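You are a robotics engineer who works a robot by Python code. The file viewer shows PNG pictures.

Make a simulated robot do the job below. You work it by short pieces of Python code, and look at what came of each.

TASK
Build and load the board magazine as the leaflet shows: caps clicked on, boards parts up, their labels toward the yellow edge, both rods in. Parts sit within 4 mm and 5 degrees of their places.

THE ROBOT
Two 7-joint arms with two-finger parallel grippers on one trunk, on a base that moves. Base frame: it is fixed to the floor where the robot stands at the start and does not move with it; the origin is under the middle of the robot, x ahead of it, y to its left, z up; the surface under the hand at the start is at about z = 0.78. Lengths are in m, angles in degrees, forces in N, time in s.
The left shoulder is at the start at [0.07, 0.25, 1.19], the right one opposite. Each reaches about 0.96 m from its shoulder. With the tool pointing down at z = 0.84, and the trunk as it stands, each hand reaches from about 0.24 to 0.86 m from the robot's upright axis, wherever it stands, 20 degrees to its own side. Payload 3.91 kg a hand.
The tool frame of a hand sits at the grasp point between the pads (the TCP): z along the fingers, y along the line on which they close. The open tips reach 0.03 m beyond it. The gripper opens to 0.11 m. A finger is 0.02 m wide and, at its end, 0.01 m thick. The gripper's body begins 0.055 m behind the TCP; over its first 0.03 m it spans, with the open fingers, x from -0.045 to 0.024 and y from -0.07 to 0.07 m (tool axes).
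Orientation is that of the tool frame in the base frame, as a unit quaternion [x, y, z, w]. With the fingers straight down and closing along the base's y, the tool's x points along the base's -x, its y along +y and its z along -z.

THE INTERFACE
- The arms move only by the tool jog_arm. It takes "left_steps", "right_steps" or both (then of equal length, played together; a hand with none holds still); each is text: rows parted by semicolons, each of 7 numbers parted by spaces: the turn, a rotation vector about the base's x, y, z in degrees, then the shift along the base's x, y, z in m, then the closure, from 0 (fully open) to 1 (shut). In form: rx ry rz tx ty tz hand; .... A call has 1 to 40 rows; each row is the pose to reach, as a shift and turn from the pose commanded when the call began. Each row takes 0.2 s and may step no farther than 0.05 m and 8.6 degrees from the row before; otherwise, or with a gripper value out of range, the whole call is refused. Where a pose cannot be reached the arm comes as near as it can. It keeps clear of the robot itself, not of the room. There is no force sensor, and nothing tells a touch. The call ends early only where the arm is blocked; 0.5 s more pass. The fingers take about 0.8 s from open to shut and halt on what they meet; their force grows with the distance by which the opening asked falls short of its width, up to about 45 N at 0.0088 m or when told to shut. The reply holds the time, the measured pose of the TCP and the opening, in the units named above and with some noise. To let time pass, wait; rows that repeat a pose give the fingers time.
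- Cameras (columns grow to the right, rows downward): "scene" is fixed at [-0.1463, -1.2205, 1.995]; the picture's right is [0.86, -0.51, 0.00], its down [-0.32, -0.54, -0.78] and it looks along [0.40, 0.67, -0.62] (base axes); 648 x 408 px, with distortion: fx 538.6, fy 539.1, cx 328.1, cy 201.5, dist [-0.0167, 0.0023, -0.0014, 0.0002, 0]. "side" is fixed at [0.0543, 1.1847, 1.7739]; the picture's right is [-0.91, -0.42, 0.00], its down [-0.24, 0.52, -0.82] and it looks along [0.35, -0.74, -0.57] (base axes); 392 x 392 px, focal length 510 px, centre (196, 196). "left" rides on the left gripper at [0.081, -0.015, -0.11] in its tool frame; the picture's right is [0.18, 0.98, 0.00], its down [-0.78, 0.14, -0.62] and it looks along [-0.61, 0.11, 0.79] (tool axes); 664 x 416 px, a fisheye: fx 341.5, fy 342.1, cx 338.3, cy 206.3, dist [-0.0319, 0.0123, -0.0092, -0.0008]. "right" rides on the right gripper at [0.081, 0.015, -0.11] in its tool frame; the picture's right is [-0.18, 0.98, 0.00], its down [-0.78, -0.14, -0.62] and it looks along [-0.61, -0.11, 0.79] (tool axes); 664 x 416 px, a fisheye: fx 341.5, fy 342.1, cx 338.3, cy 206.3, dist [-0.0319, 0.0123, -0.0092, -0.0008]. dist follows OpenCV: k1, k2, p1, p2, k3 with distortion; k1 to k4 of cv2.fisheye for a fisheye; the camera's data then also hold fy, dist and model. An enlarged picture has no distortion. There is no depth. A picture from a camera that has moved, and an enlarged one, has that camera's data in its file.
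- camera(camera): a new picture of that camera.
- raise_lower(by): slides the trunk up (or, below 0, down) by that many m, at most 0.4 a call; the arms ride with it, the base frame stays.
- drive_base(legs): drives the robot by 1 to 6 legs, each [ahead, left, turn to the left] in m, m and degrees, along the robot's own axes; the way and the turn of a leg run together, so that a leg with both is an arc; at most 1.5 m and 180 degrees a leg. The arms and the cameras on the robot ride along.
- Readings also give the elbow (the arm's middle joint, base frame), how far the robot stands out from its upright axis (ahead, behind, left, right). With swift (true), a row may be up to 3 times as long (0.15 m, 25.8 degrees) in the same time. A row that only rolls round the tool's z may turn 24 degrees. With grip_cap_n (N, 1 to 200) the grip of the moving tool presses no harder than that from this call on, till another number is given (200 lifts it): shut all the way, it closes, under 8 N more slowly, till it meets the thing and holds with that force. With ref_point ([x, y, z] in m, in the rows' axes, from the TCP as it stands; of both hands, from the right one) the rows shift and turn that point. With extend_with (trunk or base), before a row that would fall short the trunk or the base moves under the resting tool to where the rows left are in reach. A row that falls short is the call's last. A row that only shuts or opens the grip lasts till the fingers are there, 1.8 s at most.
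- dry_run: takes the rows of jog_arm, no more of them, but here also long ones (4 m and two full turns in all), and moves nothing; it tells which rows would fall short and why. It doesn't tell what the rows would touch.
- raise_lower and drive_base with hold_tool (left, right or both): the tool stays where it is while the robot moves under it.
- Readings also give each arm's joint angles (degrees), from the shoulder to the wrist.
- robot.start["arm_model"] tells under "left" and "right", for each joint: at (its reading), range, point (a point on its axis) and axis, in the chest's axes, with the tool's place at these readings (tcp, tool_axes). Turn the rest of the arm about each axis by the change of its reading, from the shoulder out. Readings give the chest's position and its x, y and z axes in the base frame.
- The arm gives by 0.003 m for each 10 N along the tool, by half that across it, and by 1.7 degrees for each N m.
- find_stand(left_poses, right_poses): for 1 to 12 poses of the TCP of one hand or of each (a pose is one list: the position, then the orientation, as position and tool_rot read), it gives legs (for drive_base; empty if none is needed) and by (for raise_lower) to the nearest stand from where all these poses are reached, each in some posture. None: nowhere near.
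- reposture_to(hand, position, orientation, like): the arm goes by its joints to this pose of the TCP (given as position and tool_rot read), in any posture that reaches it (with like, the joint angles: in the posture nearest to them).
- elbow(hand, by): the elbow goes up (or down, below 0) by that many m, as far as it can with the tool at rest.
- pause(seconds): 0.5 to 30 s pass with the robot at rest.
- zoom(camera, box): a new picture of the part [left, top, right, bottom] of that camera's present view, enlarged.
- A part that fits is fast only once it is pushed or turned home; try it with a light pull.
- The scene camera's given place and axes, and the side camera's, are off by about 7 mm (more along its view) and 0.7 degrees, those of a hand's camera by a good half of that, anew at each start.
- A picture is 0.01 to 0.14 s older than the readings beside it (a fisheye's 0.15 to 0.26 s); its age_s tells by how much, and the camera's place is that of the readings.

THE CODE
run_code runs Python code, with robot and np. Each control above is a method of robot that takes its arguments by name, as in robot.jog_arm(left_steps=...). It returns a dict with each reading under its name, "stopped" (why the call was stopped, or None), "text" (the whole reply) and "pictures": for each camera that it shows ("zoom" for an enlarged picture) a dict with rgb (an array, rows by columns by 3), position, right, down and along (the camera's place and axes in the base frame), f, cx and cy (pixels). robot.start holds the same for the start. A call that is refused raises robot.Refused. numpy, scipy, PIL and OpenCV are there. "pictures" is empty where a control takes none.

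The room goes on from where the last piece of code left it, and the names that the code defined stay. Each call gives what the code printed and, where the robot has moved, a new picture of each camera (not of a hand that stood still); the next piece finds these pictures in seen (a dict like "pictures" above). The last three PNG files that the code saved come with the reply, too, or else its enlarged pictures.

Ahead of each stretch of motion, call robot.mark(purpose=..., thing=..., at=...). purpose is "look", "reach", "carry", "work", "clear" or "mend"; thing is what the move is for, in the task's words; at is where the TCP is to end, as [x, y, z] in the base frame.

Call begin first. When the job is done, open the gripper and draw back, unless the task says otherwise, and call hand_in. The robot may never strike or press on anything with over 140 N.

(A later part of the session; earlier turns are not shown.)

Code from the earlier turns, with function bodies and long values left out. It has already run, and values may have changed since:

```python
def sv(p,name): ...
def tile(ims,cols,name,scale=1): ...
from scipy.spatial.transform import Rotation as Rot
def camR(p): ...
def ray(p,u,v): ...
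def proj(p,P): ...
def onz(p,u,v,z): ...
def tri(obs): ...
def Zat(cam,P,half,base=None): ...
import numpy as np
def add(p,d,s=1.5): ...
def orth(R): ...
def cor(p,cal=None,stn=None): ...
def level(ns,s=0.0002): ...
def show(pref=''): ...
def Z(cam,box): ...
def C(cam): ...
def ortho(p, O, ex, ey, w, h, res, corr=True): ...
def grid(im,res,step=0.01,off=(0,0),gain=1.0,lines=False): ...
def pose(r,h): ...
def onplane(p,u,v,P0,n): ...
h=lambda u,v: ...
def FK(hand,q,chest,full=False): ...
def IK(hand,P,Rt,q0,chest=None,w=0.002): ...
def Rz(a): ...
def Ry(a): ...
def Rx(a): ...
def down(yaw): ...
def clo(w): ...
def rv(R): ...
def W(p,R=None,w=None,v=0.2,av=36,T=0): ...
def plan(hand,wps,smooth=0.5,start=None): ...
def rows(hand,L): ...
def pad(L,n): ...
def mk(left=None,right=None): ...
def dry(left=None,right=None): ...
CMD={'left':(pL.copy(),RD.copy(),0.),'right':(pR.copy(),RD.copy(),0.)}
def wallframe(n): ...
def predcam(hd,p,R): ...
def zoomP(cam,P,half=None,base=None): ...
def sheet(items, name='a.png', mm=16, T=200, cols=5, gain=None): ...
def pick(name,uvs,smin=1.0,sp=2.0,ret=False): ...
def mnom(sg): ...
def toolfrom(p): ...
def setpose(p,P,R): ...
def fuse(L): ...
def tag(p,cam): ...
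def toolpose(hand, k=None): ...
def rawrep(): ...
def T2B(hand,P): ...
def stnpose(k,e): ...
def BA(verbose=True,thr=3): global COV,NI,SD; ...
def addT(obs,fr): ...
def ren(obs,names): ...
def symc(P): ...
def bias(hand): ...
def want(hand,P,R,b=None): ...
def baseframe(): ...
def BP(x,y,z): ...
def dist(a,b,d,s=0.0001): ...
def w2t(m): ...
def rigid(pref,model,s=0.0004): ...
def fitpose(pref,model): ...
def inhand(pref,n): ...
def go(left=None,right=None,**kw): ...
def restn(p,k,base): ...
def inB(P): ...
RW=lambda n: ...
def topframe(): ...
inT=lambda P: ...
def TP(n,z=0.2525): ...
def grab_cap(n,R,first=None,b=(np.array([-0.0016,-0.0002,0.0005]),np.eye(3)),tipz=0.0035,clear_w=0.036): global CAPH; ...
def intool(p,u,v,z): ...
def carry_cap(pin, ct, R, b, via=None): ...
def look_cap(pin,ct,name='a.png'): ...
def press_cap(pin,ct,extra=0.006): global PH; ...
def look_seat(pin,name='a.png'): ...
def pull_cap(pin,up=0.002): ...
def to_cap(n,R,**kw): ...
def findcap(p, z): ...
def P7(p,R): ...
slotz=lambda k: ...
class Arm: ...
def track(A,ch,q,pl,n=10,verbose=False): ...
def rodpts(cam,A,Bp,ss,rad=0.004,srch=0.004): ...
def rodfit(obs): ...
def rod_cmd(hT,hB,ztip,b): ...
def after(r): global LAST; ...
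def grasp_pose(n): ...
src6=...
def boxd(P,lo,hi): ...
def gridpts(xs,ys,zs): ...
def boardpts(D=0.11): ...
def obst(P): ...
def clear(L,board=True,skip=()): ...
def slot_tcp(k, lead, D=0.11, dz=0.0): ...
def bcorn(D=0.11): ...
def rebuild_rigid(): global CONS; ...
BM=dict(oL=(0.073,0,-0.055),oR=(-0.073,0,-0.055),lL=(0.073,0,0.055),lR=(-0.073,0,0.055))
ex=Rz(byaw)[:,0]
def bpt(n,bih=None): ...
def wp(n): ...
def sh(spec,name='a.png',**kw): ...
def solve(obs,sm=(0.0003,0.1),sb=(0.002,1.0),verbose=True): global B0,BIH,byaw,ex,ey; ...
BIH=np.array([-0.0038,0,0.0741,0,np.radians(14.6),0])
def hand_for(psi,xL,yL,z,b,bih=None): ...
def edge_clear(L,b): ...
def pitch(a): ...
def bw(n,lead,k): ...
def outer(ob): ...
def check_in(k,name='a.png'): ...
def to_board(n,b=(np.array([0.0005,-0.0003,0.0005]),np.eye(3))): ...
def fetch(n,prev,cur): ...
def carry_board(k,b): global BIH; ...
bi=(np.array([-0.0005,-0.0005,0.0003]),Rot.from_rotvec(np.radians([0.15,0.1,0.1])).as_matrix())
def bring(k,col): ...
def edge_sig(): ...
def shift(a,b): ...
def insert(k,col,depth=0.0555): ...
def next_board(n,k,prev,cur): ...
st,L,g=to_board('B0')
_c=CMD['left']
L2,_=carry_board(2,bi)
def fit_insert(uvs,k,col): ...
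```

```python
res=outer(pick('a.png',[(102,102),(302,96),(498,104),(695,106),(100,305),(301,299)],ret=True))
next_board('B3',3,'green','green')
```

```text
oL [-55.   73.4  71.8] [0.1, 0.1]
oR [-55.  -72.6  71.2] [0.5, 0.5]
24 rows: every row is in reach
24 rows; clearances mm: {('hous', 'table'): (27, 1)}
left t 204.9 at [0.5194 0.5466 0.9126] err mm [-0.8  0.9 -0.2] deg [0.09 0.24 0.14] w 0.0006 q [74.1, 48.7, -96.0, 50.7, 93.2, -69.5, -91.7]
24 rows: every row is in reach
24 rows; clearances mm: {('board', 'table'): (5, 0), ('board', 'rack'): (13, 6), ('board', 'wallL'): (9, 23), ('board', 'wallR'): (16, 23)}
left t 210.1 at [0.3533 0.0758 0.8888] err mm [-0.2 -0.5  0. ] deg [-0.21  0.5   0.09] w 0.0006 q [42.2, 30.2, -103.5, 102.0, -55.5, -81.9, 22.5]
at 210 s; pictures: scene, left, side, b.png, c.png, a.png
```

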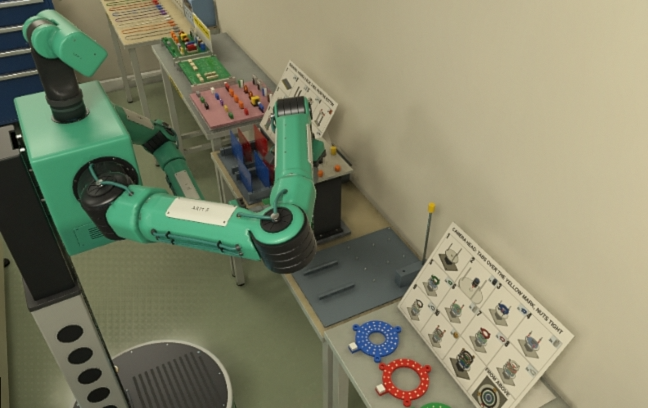

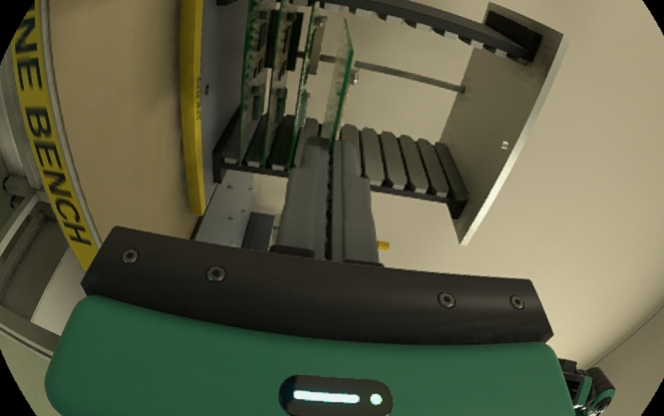

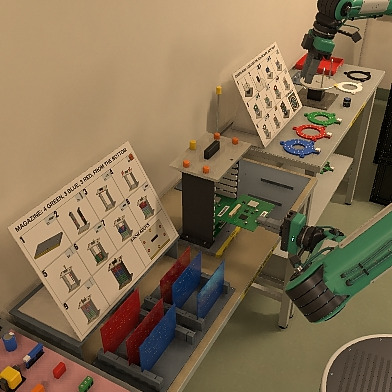

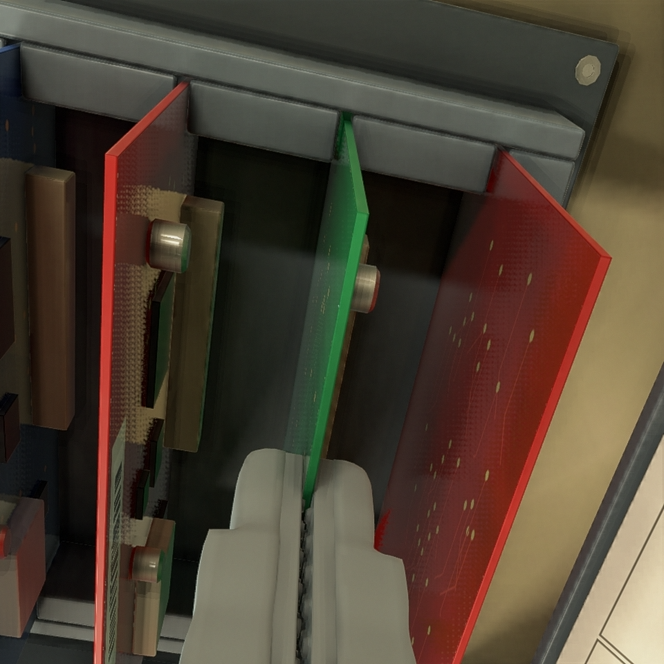

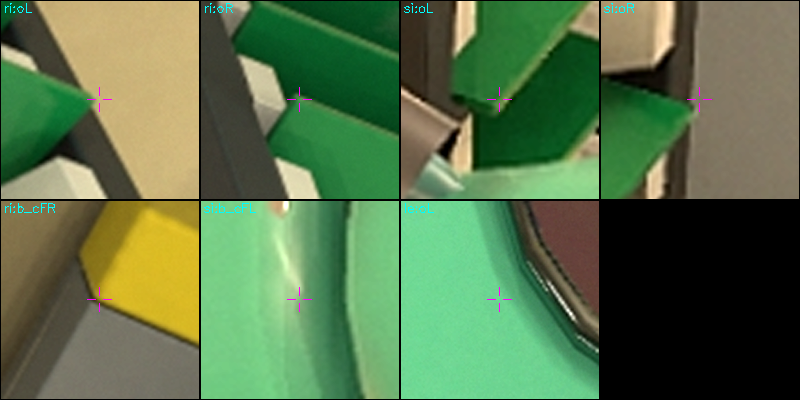

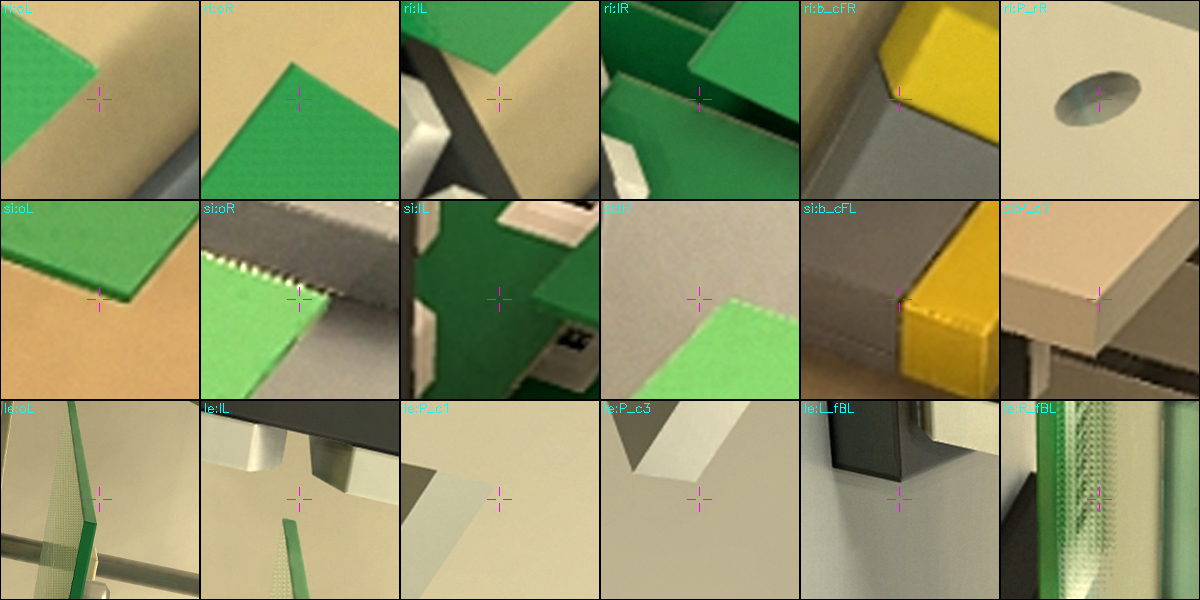

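```python
r=fit_insert([(98,71),(292,64),(496,74),(689,67),(892,97),(1098,99),(129,295),(330,296),(531,294),(731,298),(901,299),(1097,299),(96,523),(295,521),(494,485),(696,482),(902,481)],3,'green')
```

```text
rms 0.19 magazine [0.541  0.0423 0.7951] -3.66 moved [0.1 0.1] -0.02 BIH [-18.8  -0.3  71.9] [0.08 0.07 0.2 ]
{'oL': [-171.2, 73.0, 94.5], 'oR': [-179.0, -72.8, 94.8], 'lL': [-61.3, 67.1, 93.8], 'lR': [-69.1, -78.7, 94.2]} bias [-1.7 -2.   0.4] [ 0.42 -0.05 -0.23]
left t 213.0 at [0.3848 0.072  0.8884] err mm [-1.6 -1.2 -0.4] deg [-0.    0.27  0.12] w 0.0006 q [42.6, 27.8, -100.5, 97.4, -53.4, -81.4, 22.2]
slip mm [0. 0.] 0.99 dev [ 0.1  0.7 -0.8]
left t 215.3 at [0.4719 0.0679 0.889 ] err mm [-0.1  0.2  0.2] deg [-0.    0.27  0.12] w 0.0006 q [47.5, 23.9, -98.2, 86.0, -49.3, -72.8, 26.1]
at 215 s; pictures: scene, left, side, a.png, b.png
```

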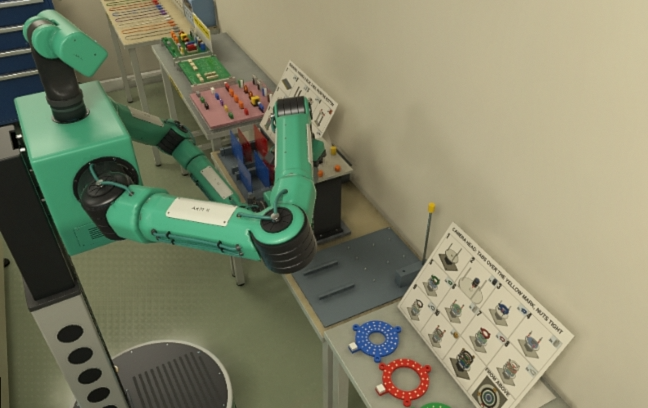

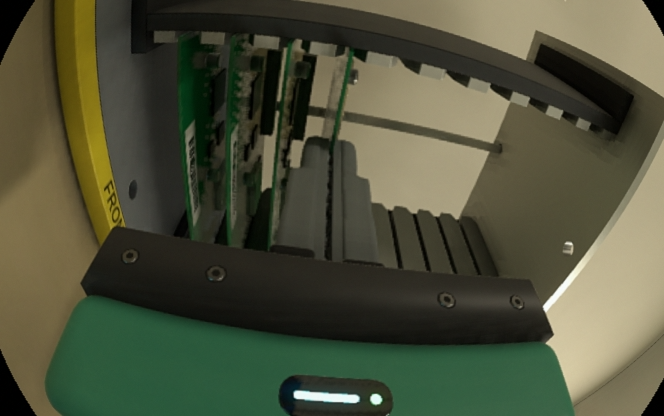

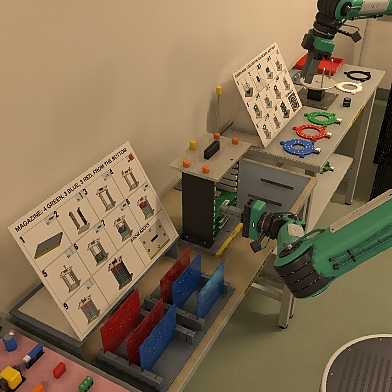

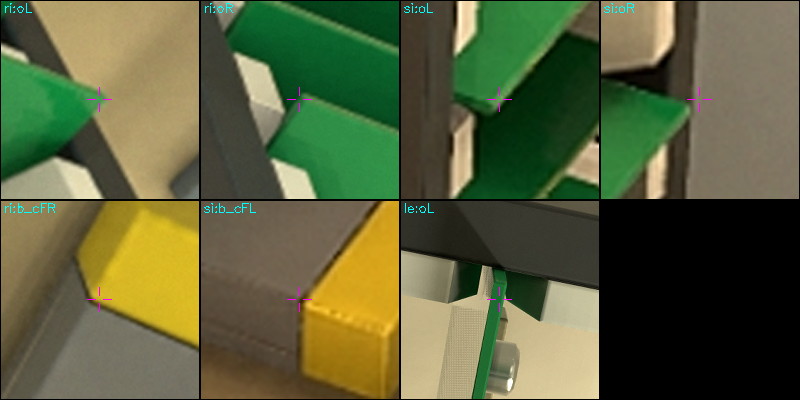

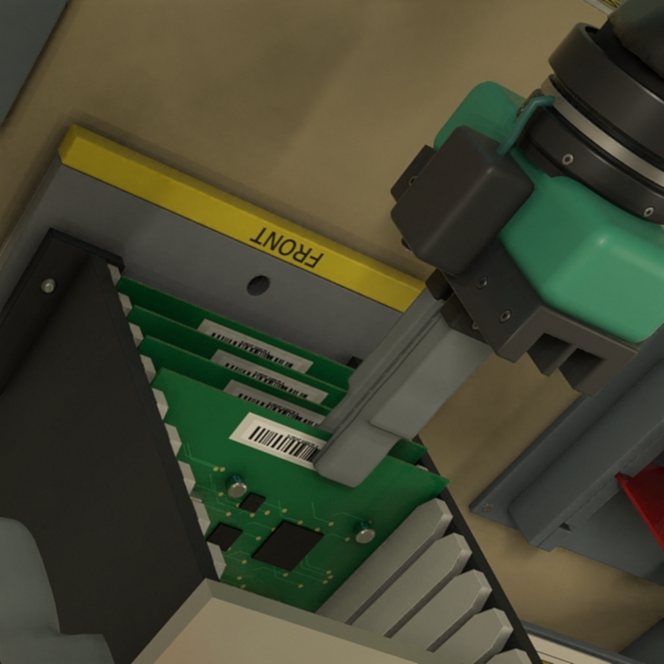

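```python
res=outer(pick('a.png',[(106,95),(304,94),(496,102),(691,104),(93,298),(301,299)],ret=True))
bi=(np.array([-0.0013,-0.0012,0.0003]),Rot.from_rotvec(np.radians([0.15,0.0,-0.1])).as_matrix())
_cb=carry_board
def carry_board(k,b):
    global BIH
    BIH=np.array([-0.0183,0,0.0723,0,0,0])
    p0,R0,_=CMD['left']; Pt,Rt_=hand_for(-3,-59,71,slotz(k),b)
    rr=Rot.from_matrix(Rt_@R0.T).as_rotvec(); Rf=lambda s:Rot.from_rotvec(rr*s).as_matrix()@R0
    up=p0+[0,0,0.138]; front=Pt-ex*0.034+[0,0,0.004]
    via=np.array([0.325,0.225,max(1.01,0.5*(front[2]+up[2]))])
    s=0.6 if p0[1]<0.45 else 0.68
    return plan('left',[W(p0+[0,0,0.035],v=0.08),W(up,v=0.17),W(via,Rf(s),v=0.22,av=40),W(front,Rt_,v=0.2,av=40),W(Pt,v=0.06)]),Pt
STD=[('right',['oL','oR','lL','lR','b_cFR','P_rR']),('side',['oL','oR','lL','lR','b_cFL','P_c1']),('left',['oL','lL','P_c1','P_c3','L_fBL','b_holeF'])]
next_board('A0',4,'green','blue')
```

```text
oL [-55.4  74.2  94.5] [0.5, 0.5]
oR [-55.  -71.7  93.9] [0.6, 0.6]
22 rows: every row is in reach
22 rows; clearances mm: {}
left t 222.2 at [0.4062 0.3641 0.9132] err mm [0.3 1.3 0.1] deg [-0.16  0.17  0.16] w 0.0007 q [71.8, 56.6, -95.7, 94.2, 78.1, -70.0, -53.6]
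22 rows: every row is in reach
22 rows; clearances mm: {('board', 'table'): (5, 0), ('board', 'rack'): (13, 6), ('board', 'wallL'): (7, 21), ('board', 'wallR'): (15, 21)}
left t 227.7 at [0.3555 0.0793 0.9117] err mm [0.3 0.9 0.9] deg [0.15 0.15 0.11] w 0.0007 q [43.1, 31.8, -102.3, 105.4, -54.7, -81.8, 19.8]
at 228 s; pictures: scene, left, side, b.png, c.png, a.png
```

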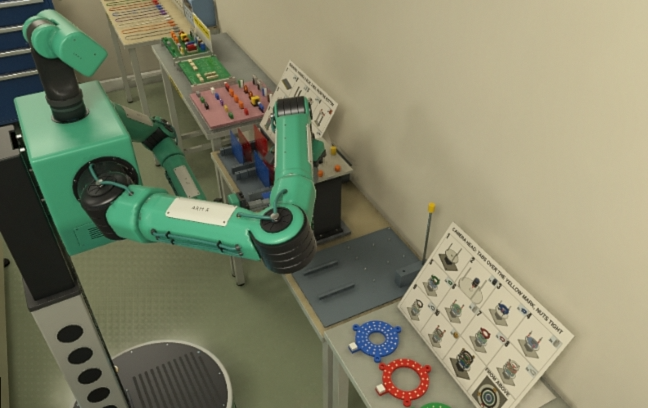

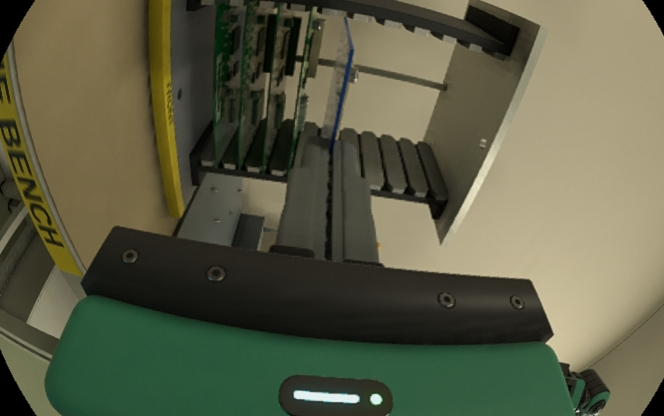

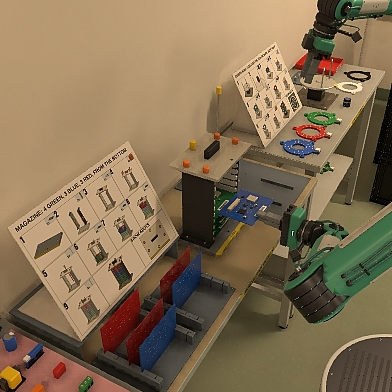

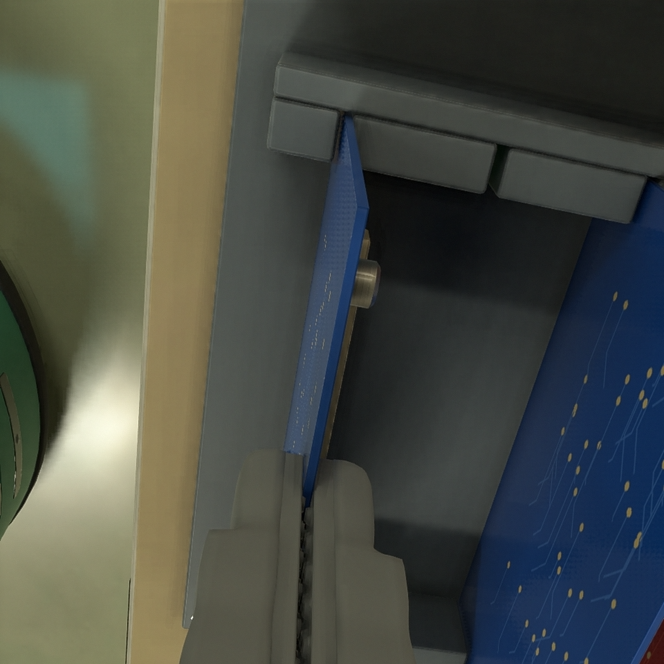

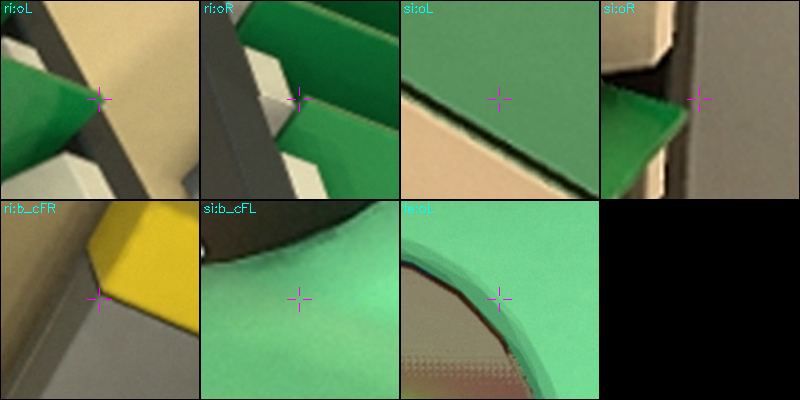

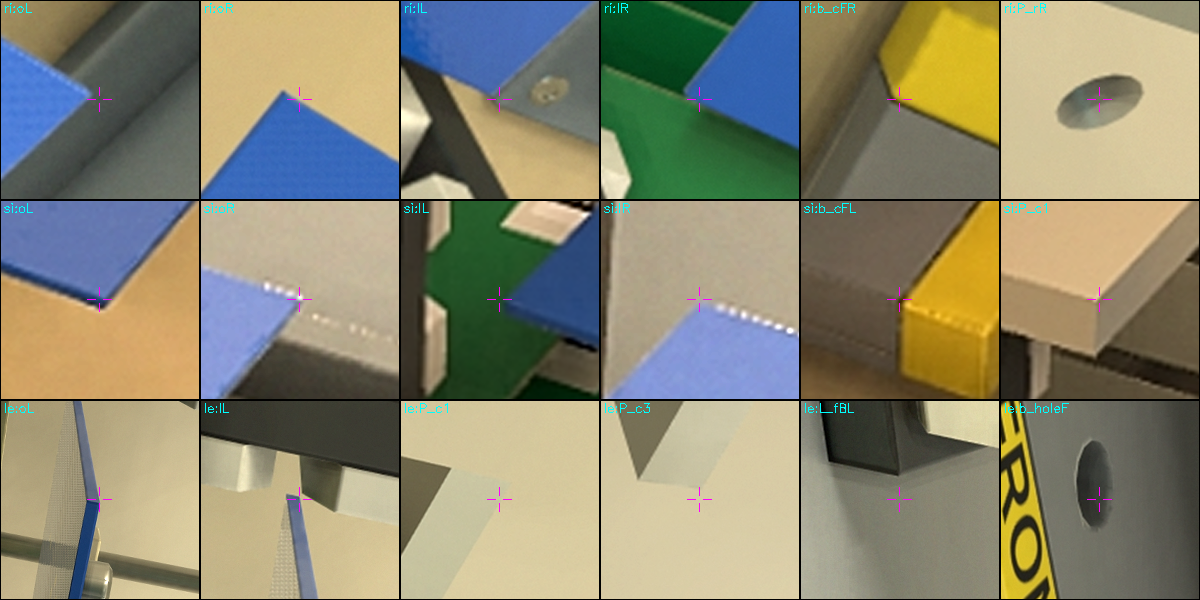

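```python
r=fit_insert([(91,95),(283,91),(492,96),(684,92),(893,98),(1100,102),(105,300),(302,300),(504,305),(702,301),(902,299),(1097,299),(99,503),(298,496),(507,483),(700,487),(899,474),(1094,485)],4,'blue')
```

```text
res mm lL side [ 0.2 -0.7]
  res mm L_fBL left [-0.2  0.8]
rms 0.26 magazine [0.5409 0.0425 0.7951] -3.66 moved [-0.1  0.3] -0.02 BIH [-18.1  -0.6  72.5] [0.13 0.29 0.27]
{'oL': [-168.6, 77.0, 116.7], 'oR': [-175.5, -68.8, 115.6], 'lL': [-58.7, 71.8, 116.6], 'lR': [-65.7, -74.1, 115.5]} bias [-0.9 -0.6  0.2] [ 0.08 -0.05  0.07]
left t 230.1 at [0.3854 0.072  0.9113] err mm [0.5 0.4 0.1] deg [-0.05  0.03 -0.16] w 0.0007 q [44.3, 29.0, -100.4, 101.3, -51.7, -81.8, 20.2]
slip mm [0. 0.] 1.0 dev [ 1.3  1.  -0.1]
left t 232.4 at [0.4695 0.0655 0.9109] err mm [-1.1 -0.6 -0.3] deg [-0.05  0.03 -0.16] w 0.0007 q [49.0, 25.3, -97.8, 90.1, -47.4, -73.2, 23.8]
at 232 s; pictures: scene, left, side, a.png, b.png
```

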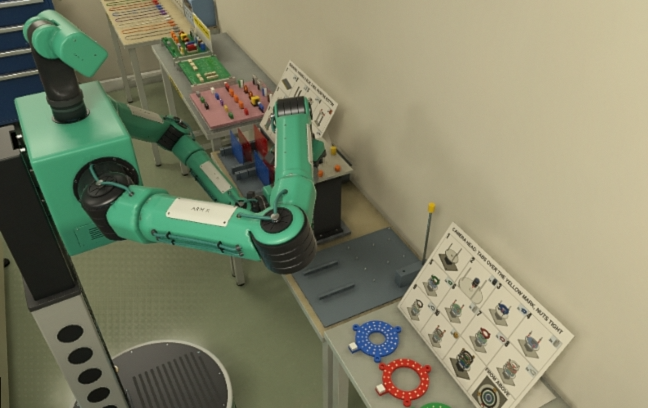

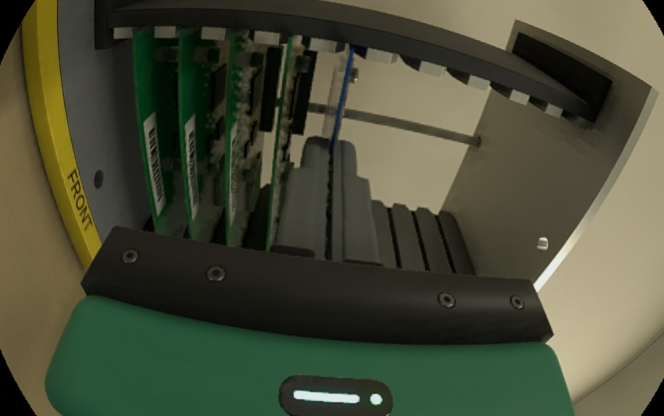

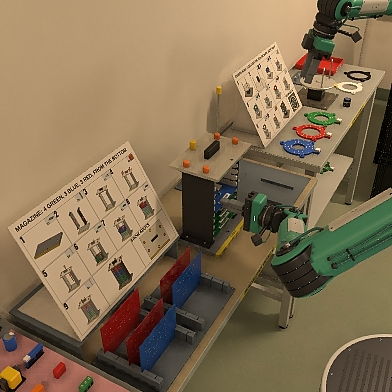

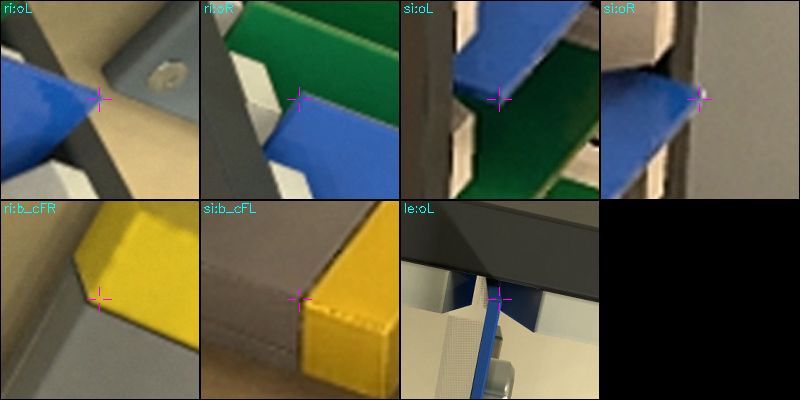

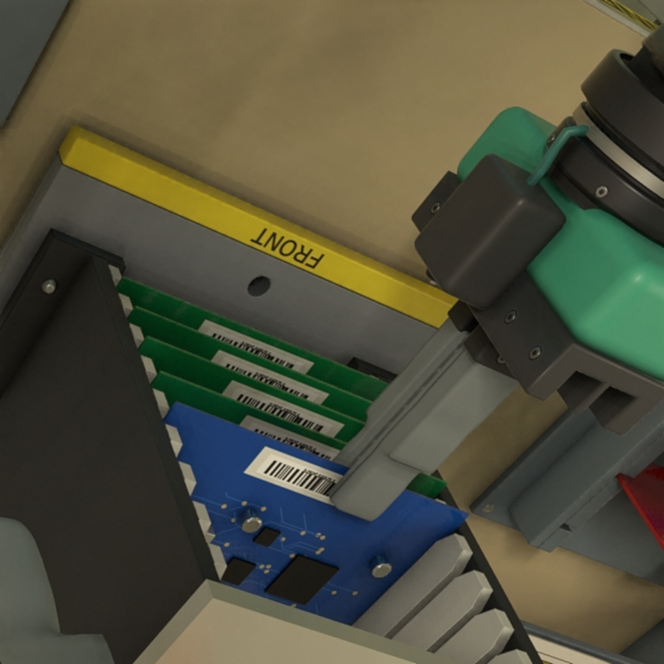

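```python
res=outer(pick('a.png',[(103,97),(303,93),(501,97),(706,92),(89,301),(301,299)],ret=True))
def fit_insert(uvs,k,col):
    solve(pick('a.png',uvs,ret=True))
    c={n:inB(wp(n)) for n in BM}; z=slotz(k)*1000+0.8
    if abs(c['lL'][1]-71)>5 or max(abs(v[2]-z) for v in c.values())>3: print('CHECK'); return
    return insert(k,col,depth=0.0556)
if min(res['oL'][0],res['oR'][0])>-56.8: next_board('A2',5,'blue','blue')
```

```text
oL [-55.8  73.7 117.1] [0.4, 0.4]
oR [-56.4 -72.7 117.5] [0.6, 0.6]
21 rows: every row is in reach
21 rows; clearances mm: {}
left t 238.9 at [0.4742 0.3592 0.9121] err mm [ 0.6  1.  -1. ] deg [0.01 0.32 0.08] w 0.0005 q [72.8, 48.4, -94.2, 80.3, 81.3, -71.4, -60.1]
22 rows: every row is in reach
22 rows; clearances mm: {('board', 'table'): (5, 0), ('board', 'rack'): (13, 6), ('board', 'wallL'): (7, 21), ('board', 'wallR'): (15, 21)}
left t 243.8 at [0.3541 0.078  0.9324] err mm [-1.  -0.6 -0.4] deg [-0.15 -0.01  0.04] w 0.0005 q [44.1, 32.5, -101.5, 108.4, -53.4, -82.3, 17.6]
at 244 s; pictures: scene, left, side, b.png, c.png, a.png
```

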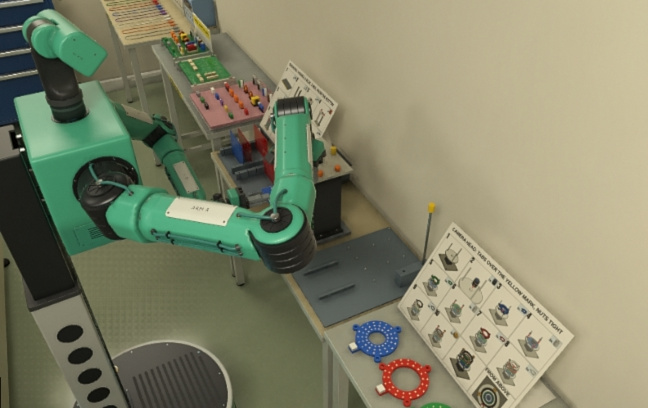

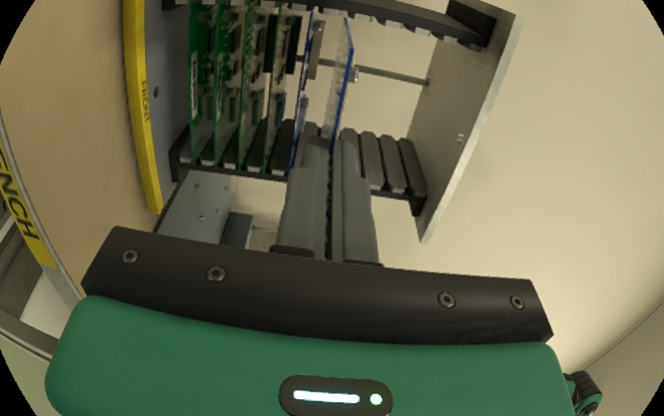

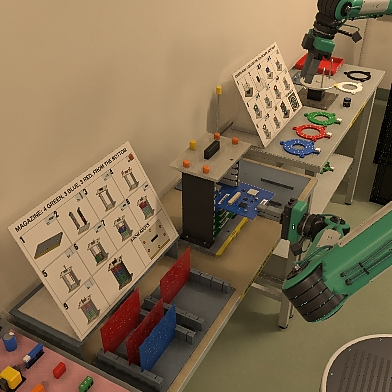

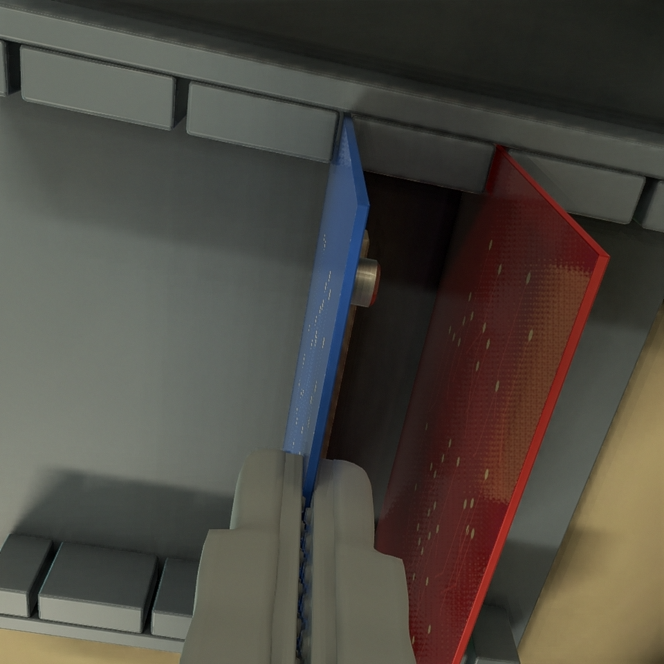

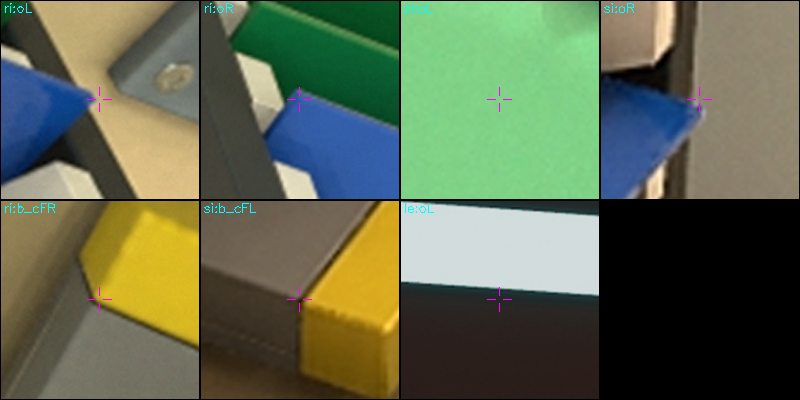

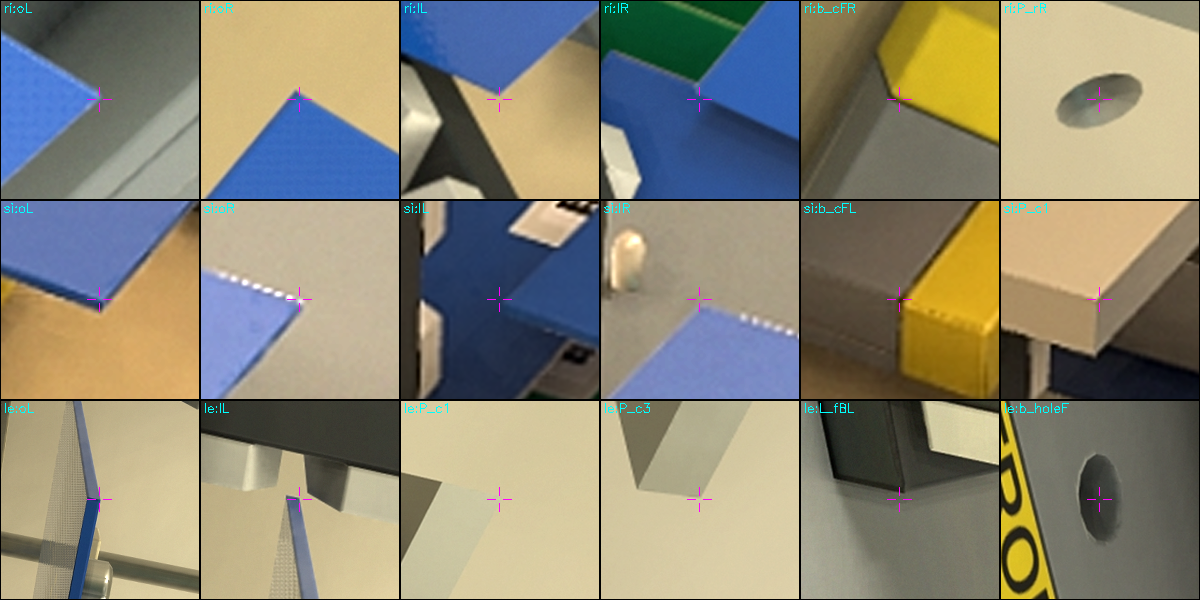

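```python
r=fit_insert([(100,96),(297,91),(499,94),(695,91),(892,97),(1100,100),(102,303),(303,304),(503,306),(701,304),(902,299),(1097,299),(100,499),(298,497),(499,495),(700,497),(903,492),(1100,498)],5,'blue')
```

```text
rms 0.18 magazine [0.5409 0.0425 0.7951] -3.66 moved [-0.  0.] -0.02 BIH [-18.1  -0.3  72.2] [0.15 0.02 0.12]
{'oL': [-168.5, 76.9, 138.1], 'oR': [-176.2, -68.9, 137.9], 'lL': [-58.7, 71.1, 138.1], 'lR': [-66.3, -74.7, 137.9]} bias [-0.9 -1.2 -0.4] [-0.02 -0.05 -0.13]
left t 246.8 at [0.3845 0.0725 0.9331] err mm [-0.6  0.7 -0.5] deg [ 0.05 -0.04  0.02] w 0.0005 q [45.3, 29.8, -99.5, 104.5, -50.3, -82.7, 17.3]
slip mm [0. 0.] 1.0 dev [ 0.3  1.9 -0. ]
left t 249.2 at [0.4711 0.0672 0.934 ] err mm [-0.4  0.9  0.4] deg [ 0.05 -0.04  0.02] w 0.0005 q [50.1, 26.2, -96.9, 93.1, -45.5, -74.0, 20.9]
at 249 s; pictures: scene, left, side, a.png, b.png
```

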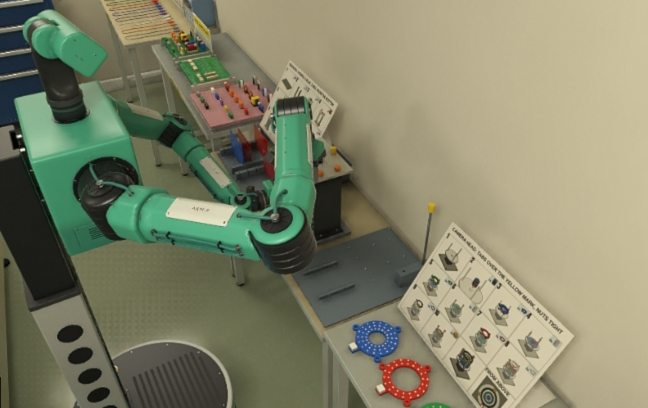

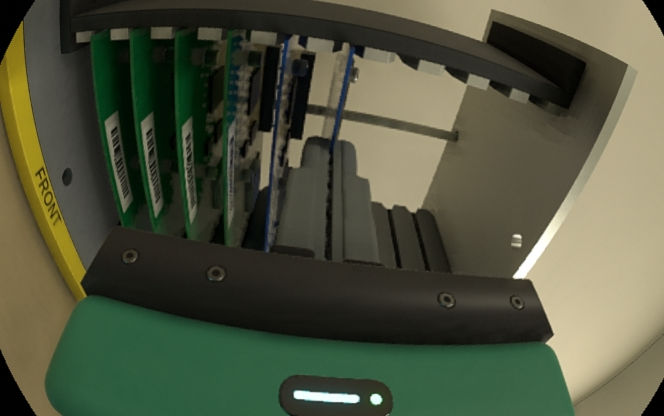

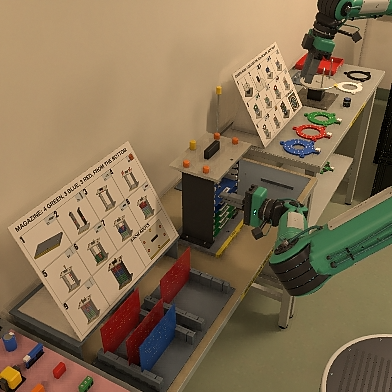

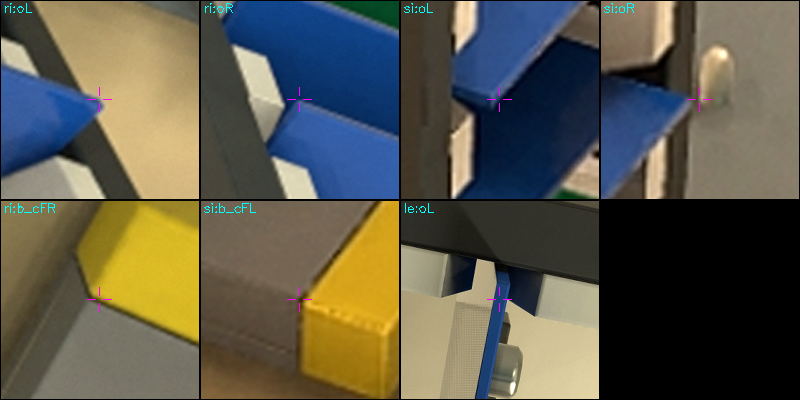

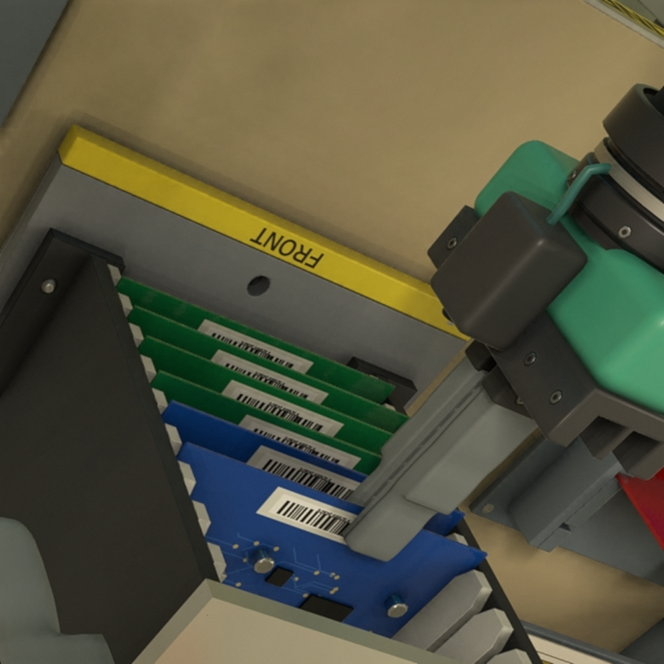

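```python
res=outer(pick('a.png',[(105,104),(298,100),(493,98),(691,98),(93,297),(301,299)],ret=True))
exec(src6.split('def slot_tcp')[0].replace("for k,v in out.items()})","for k,v in out.items()}); return out"))
def okc(o,lim=0.005): return all(v[0]>lim for k,v in o.items() if k[1]!='table' and not(k[0]=='fing' and k[1]=='top' and v[1]<4))
def next_board(n,k,prev,cur):
    st,L,g=to_board(n); rr_=dry(left=L)
    if 'every row' not in rr_['text'] or not okc(clear(L,board=False)): return
    r=fetch(n,prev,cur)
    p=Z('left',[230,0,450,220]); sv(p,'b.png'); check_in(k-1,'c.png')
    if not 0.0003<r['left_grip_width']<0.002: print('GRIP?'); return
    L,tgt=carry_board(k,bi); rr_=dry(left=L)
    if 'every row' in rr_['text'] and okc(clear(L)): bring(k,cur)
if min(res['oL'][0],res['oR'][0])>-56.8: next_board('B1',6,'blue','blue')
```

```text
oL [-54.9  74.4 139.2] [0.2, 0.2]
oR [-54.5 -72.2 138.4] [0.4, 0.4]
23 rows: every row is in reach
23 rows; clearances mm: {}
23 rows; clearances mm: {}
left t 256.4 at [0.4529 0.5503 0.9129] err mm [ 0.6  0.2 -0.1] deg [-0.07  0.25  0.01] w 0.0006 q [74.2, 60.1, -97.6, 69.1, 90.2, -67.3, -84.2]
out of view left oL
23 rows: every row is in reach
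23 rows; clearances mm: {('board', 'table'): (5, 0), ('board', 'rack'): (12, 6), ('board', 'wallL'): (7, 22), ('board', 'wallR'): (15, 22)}
23 rows; clearances mm: {('board', 'table'): (5, 0), ('board', 'rack'): (12, 6), ('board', 'wallL'): (7, 22), ('board', 'wallR'): (15, 22)}
left t 261.9 at [0.3553 0.0781 0.9547] err mm [ 0.3 -0.5 -0.1] deg [0.21 0.32 0.27] w 0.0006 q [45.8, 33.4, -101.2, 111.9, -51.3, -83.1, 15.1]
at 262 s; pictures: scene, left, side, b.png, c.png, a.png
```

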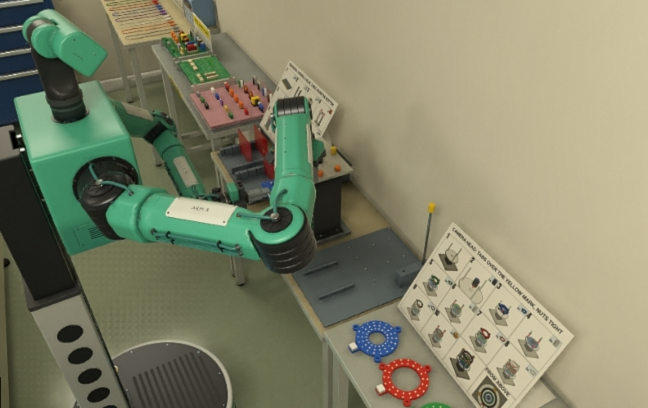

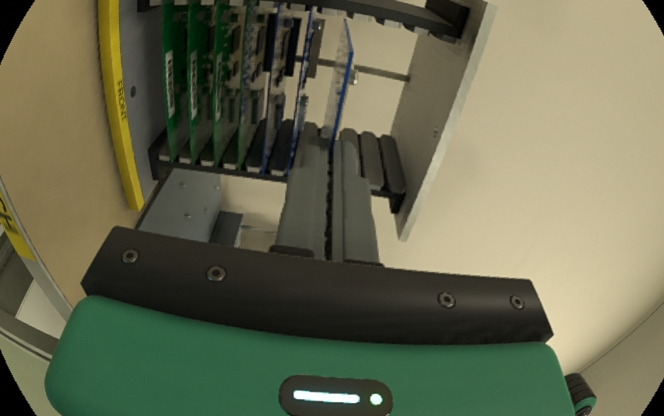

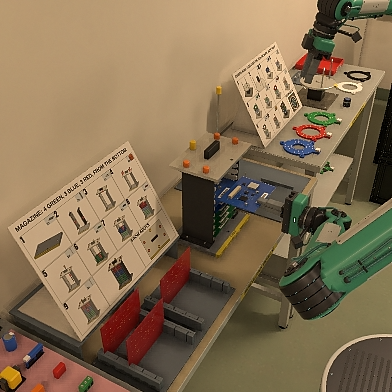

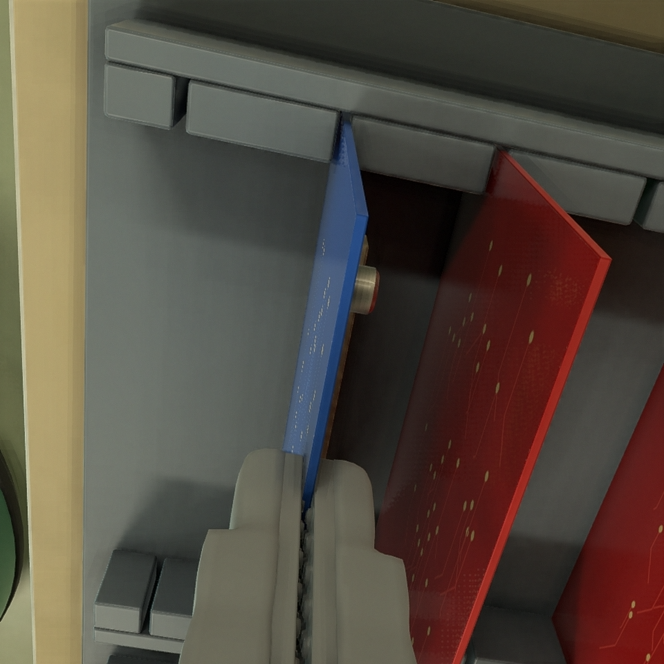

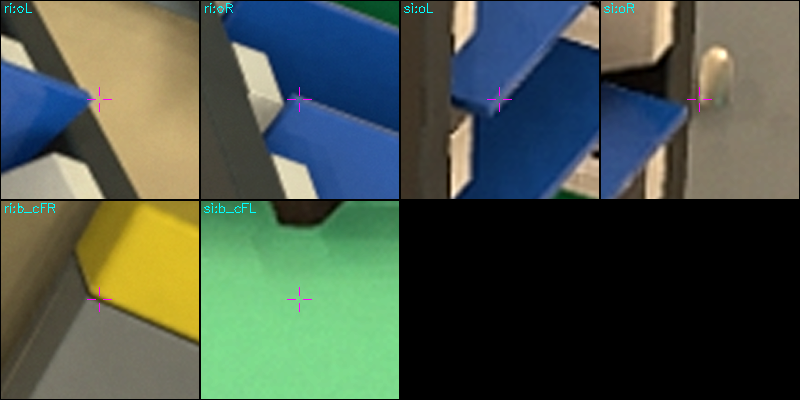

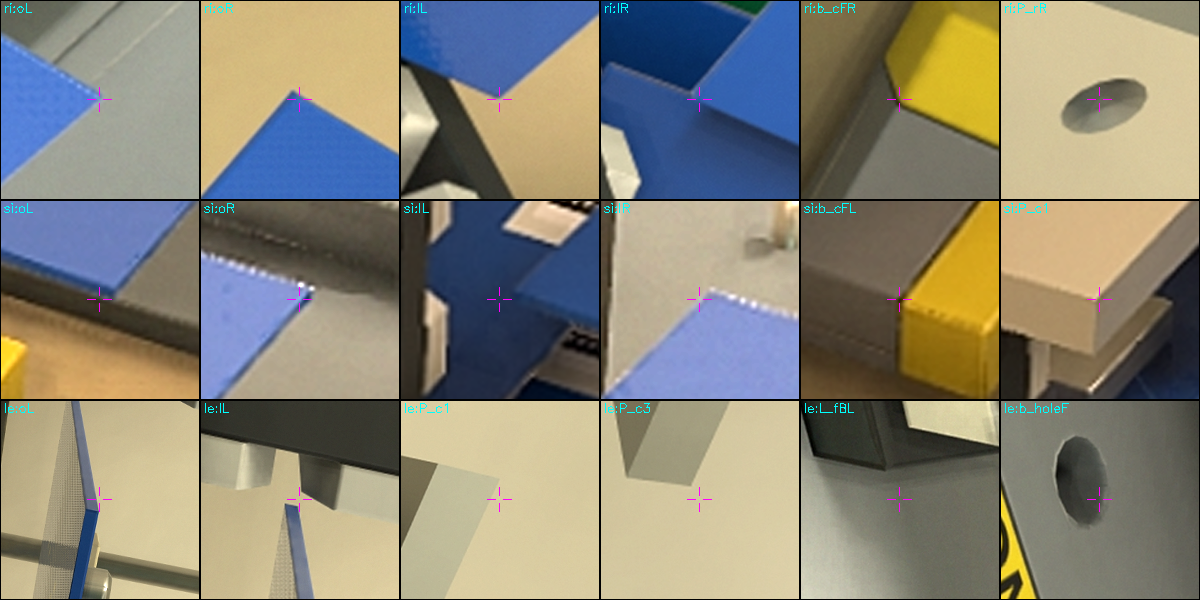

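```python
r=fit_insert([(101,97),(293,92),(499,98),(692,94),(900,104),(1104,105),(114,290),(314,289),(513,292),(712,291),(902,299),(1097,299),(98,511),(297,506),(500,478),(691,485),(888,470),(1082,481)],6,'blue')
```

```text
rms 0.22 magazine [0.5409 0.0426 0.7951] -3.65 moved [0.  0.2] -0.01 BIH [-18.9  -0.4  71.7] [0.16 0.2  0.2 ]
{'oL': [-169.0, 75.9, 160.9], 'oR': [-176.0, -70.0, 160.1], 'lL': [-59.1, 70.6, 160.6], 'lR': [-66.2, -75.3, 159.7]} bias [-0.5 -1.1  0.3] [0.17 0.03 0.05]
left t 264.2 at [0.3856 0.0741 0.955 ] err mm [0.3 1.2 0.1] deg [-0.03  0.15 -0.08] w 0.0006 q [46.9, 31.0, -99.3, 107.7, -48.9, -82.9, 15.8]
slip mm [0. 0.] 1.0 dev [ 0.8  2.3 -0.2]
left t 266.5 at [0.4706 0.0683 0.9548] err mm [-1.1  0.9 -0.1] deg [ 0.09  0.15 -0.2 ] w 0.0006 q [51.4, 27.5, -96.3, 96.2, -44.2, -74.0, 19.3]
at 267 s; pictures: scene, left, side, a.png, b.png
```

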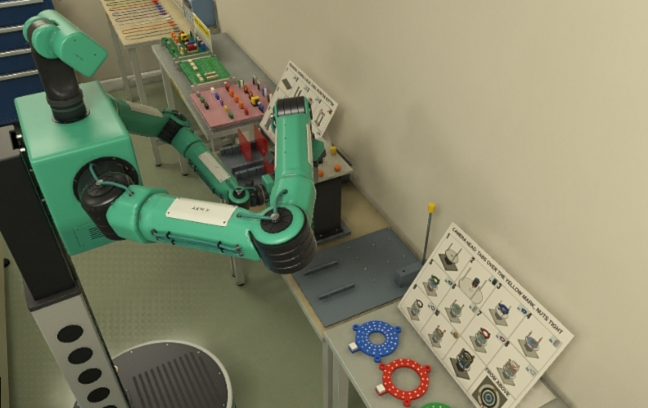

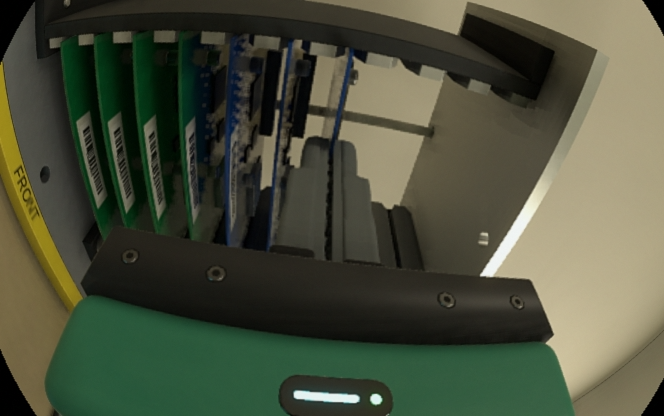

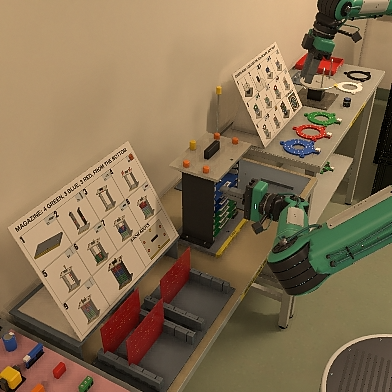

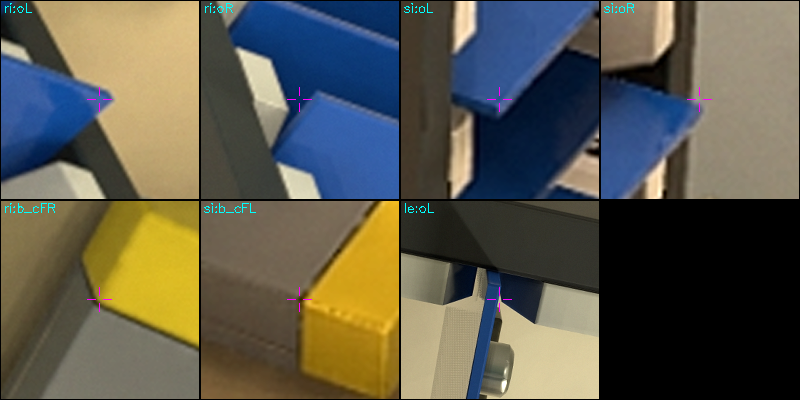

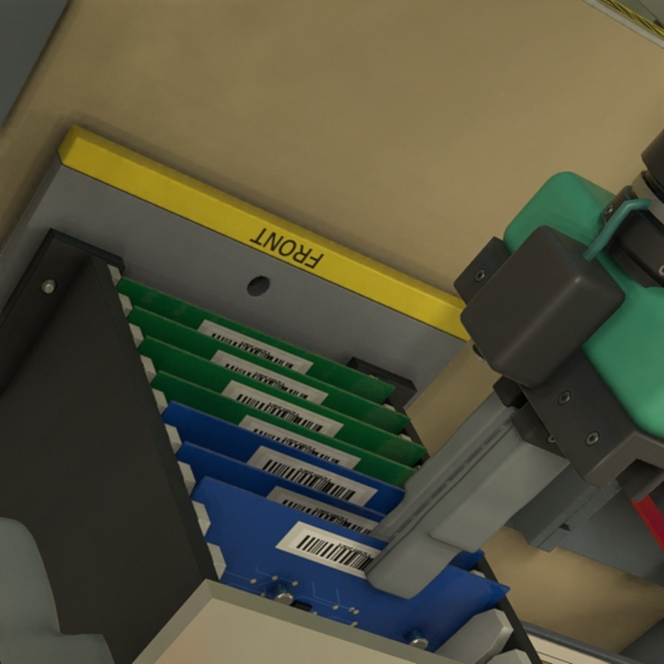

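```python
def finish(uvs,k):
    res=outer(pick('a.png',uvs,ret=True)); xm=(res['oL'][0]+res['oR'][0])/2
    if xm<-55.7:
        p0,R0,g_=CMD['left']; go(left=[(p0+ex*(-54.7-xm)/1000,R0,g_)])
    return xm
finish([(113,99),(318,91),(499,107),(704,104),(98,305),(301,299)],6)
next_board('A3',7,'blue','red')
```

```text
oL [-55.8  74.5 160.2] [0.3, 0.3]
oR [-56.7 -71.7 160.4] [0.7, 0.7]
left t 267.1 at [0.4736 0.0682 0.9538] err mm [ 0.3  0.9 -1.1] deg [-0.03  0.15 -0.08] w 0.0006 q [51.5, 27.5, -96.2, 95.9, -44.1, -73.7, 19.3]
21 rows: every row is in reach
21 rows; clearances mm: {}
21 rows; clearances mm: {}
left t 273.6 at [0.507  0.3576 0.9125] err mm [-0.6  1.7 -0.5] deg [-0.24  0.09 -0.02] w 0.0003 q [73.5, 44.2, -93.8, 72.5, 83.3, -71.7, -64.0]
out of view left oL
GRIP?
at 274 s; pictures: scene, left, side, b.png, c.png
```

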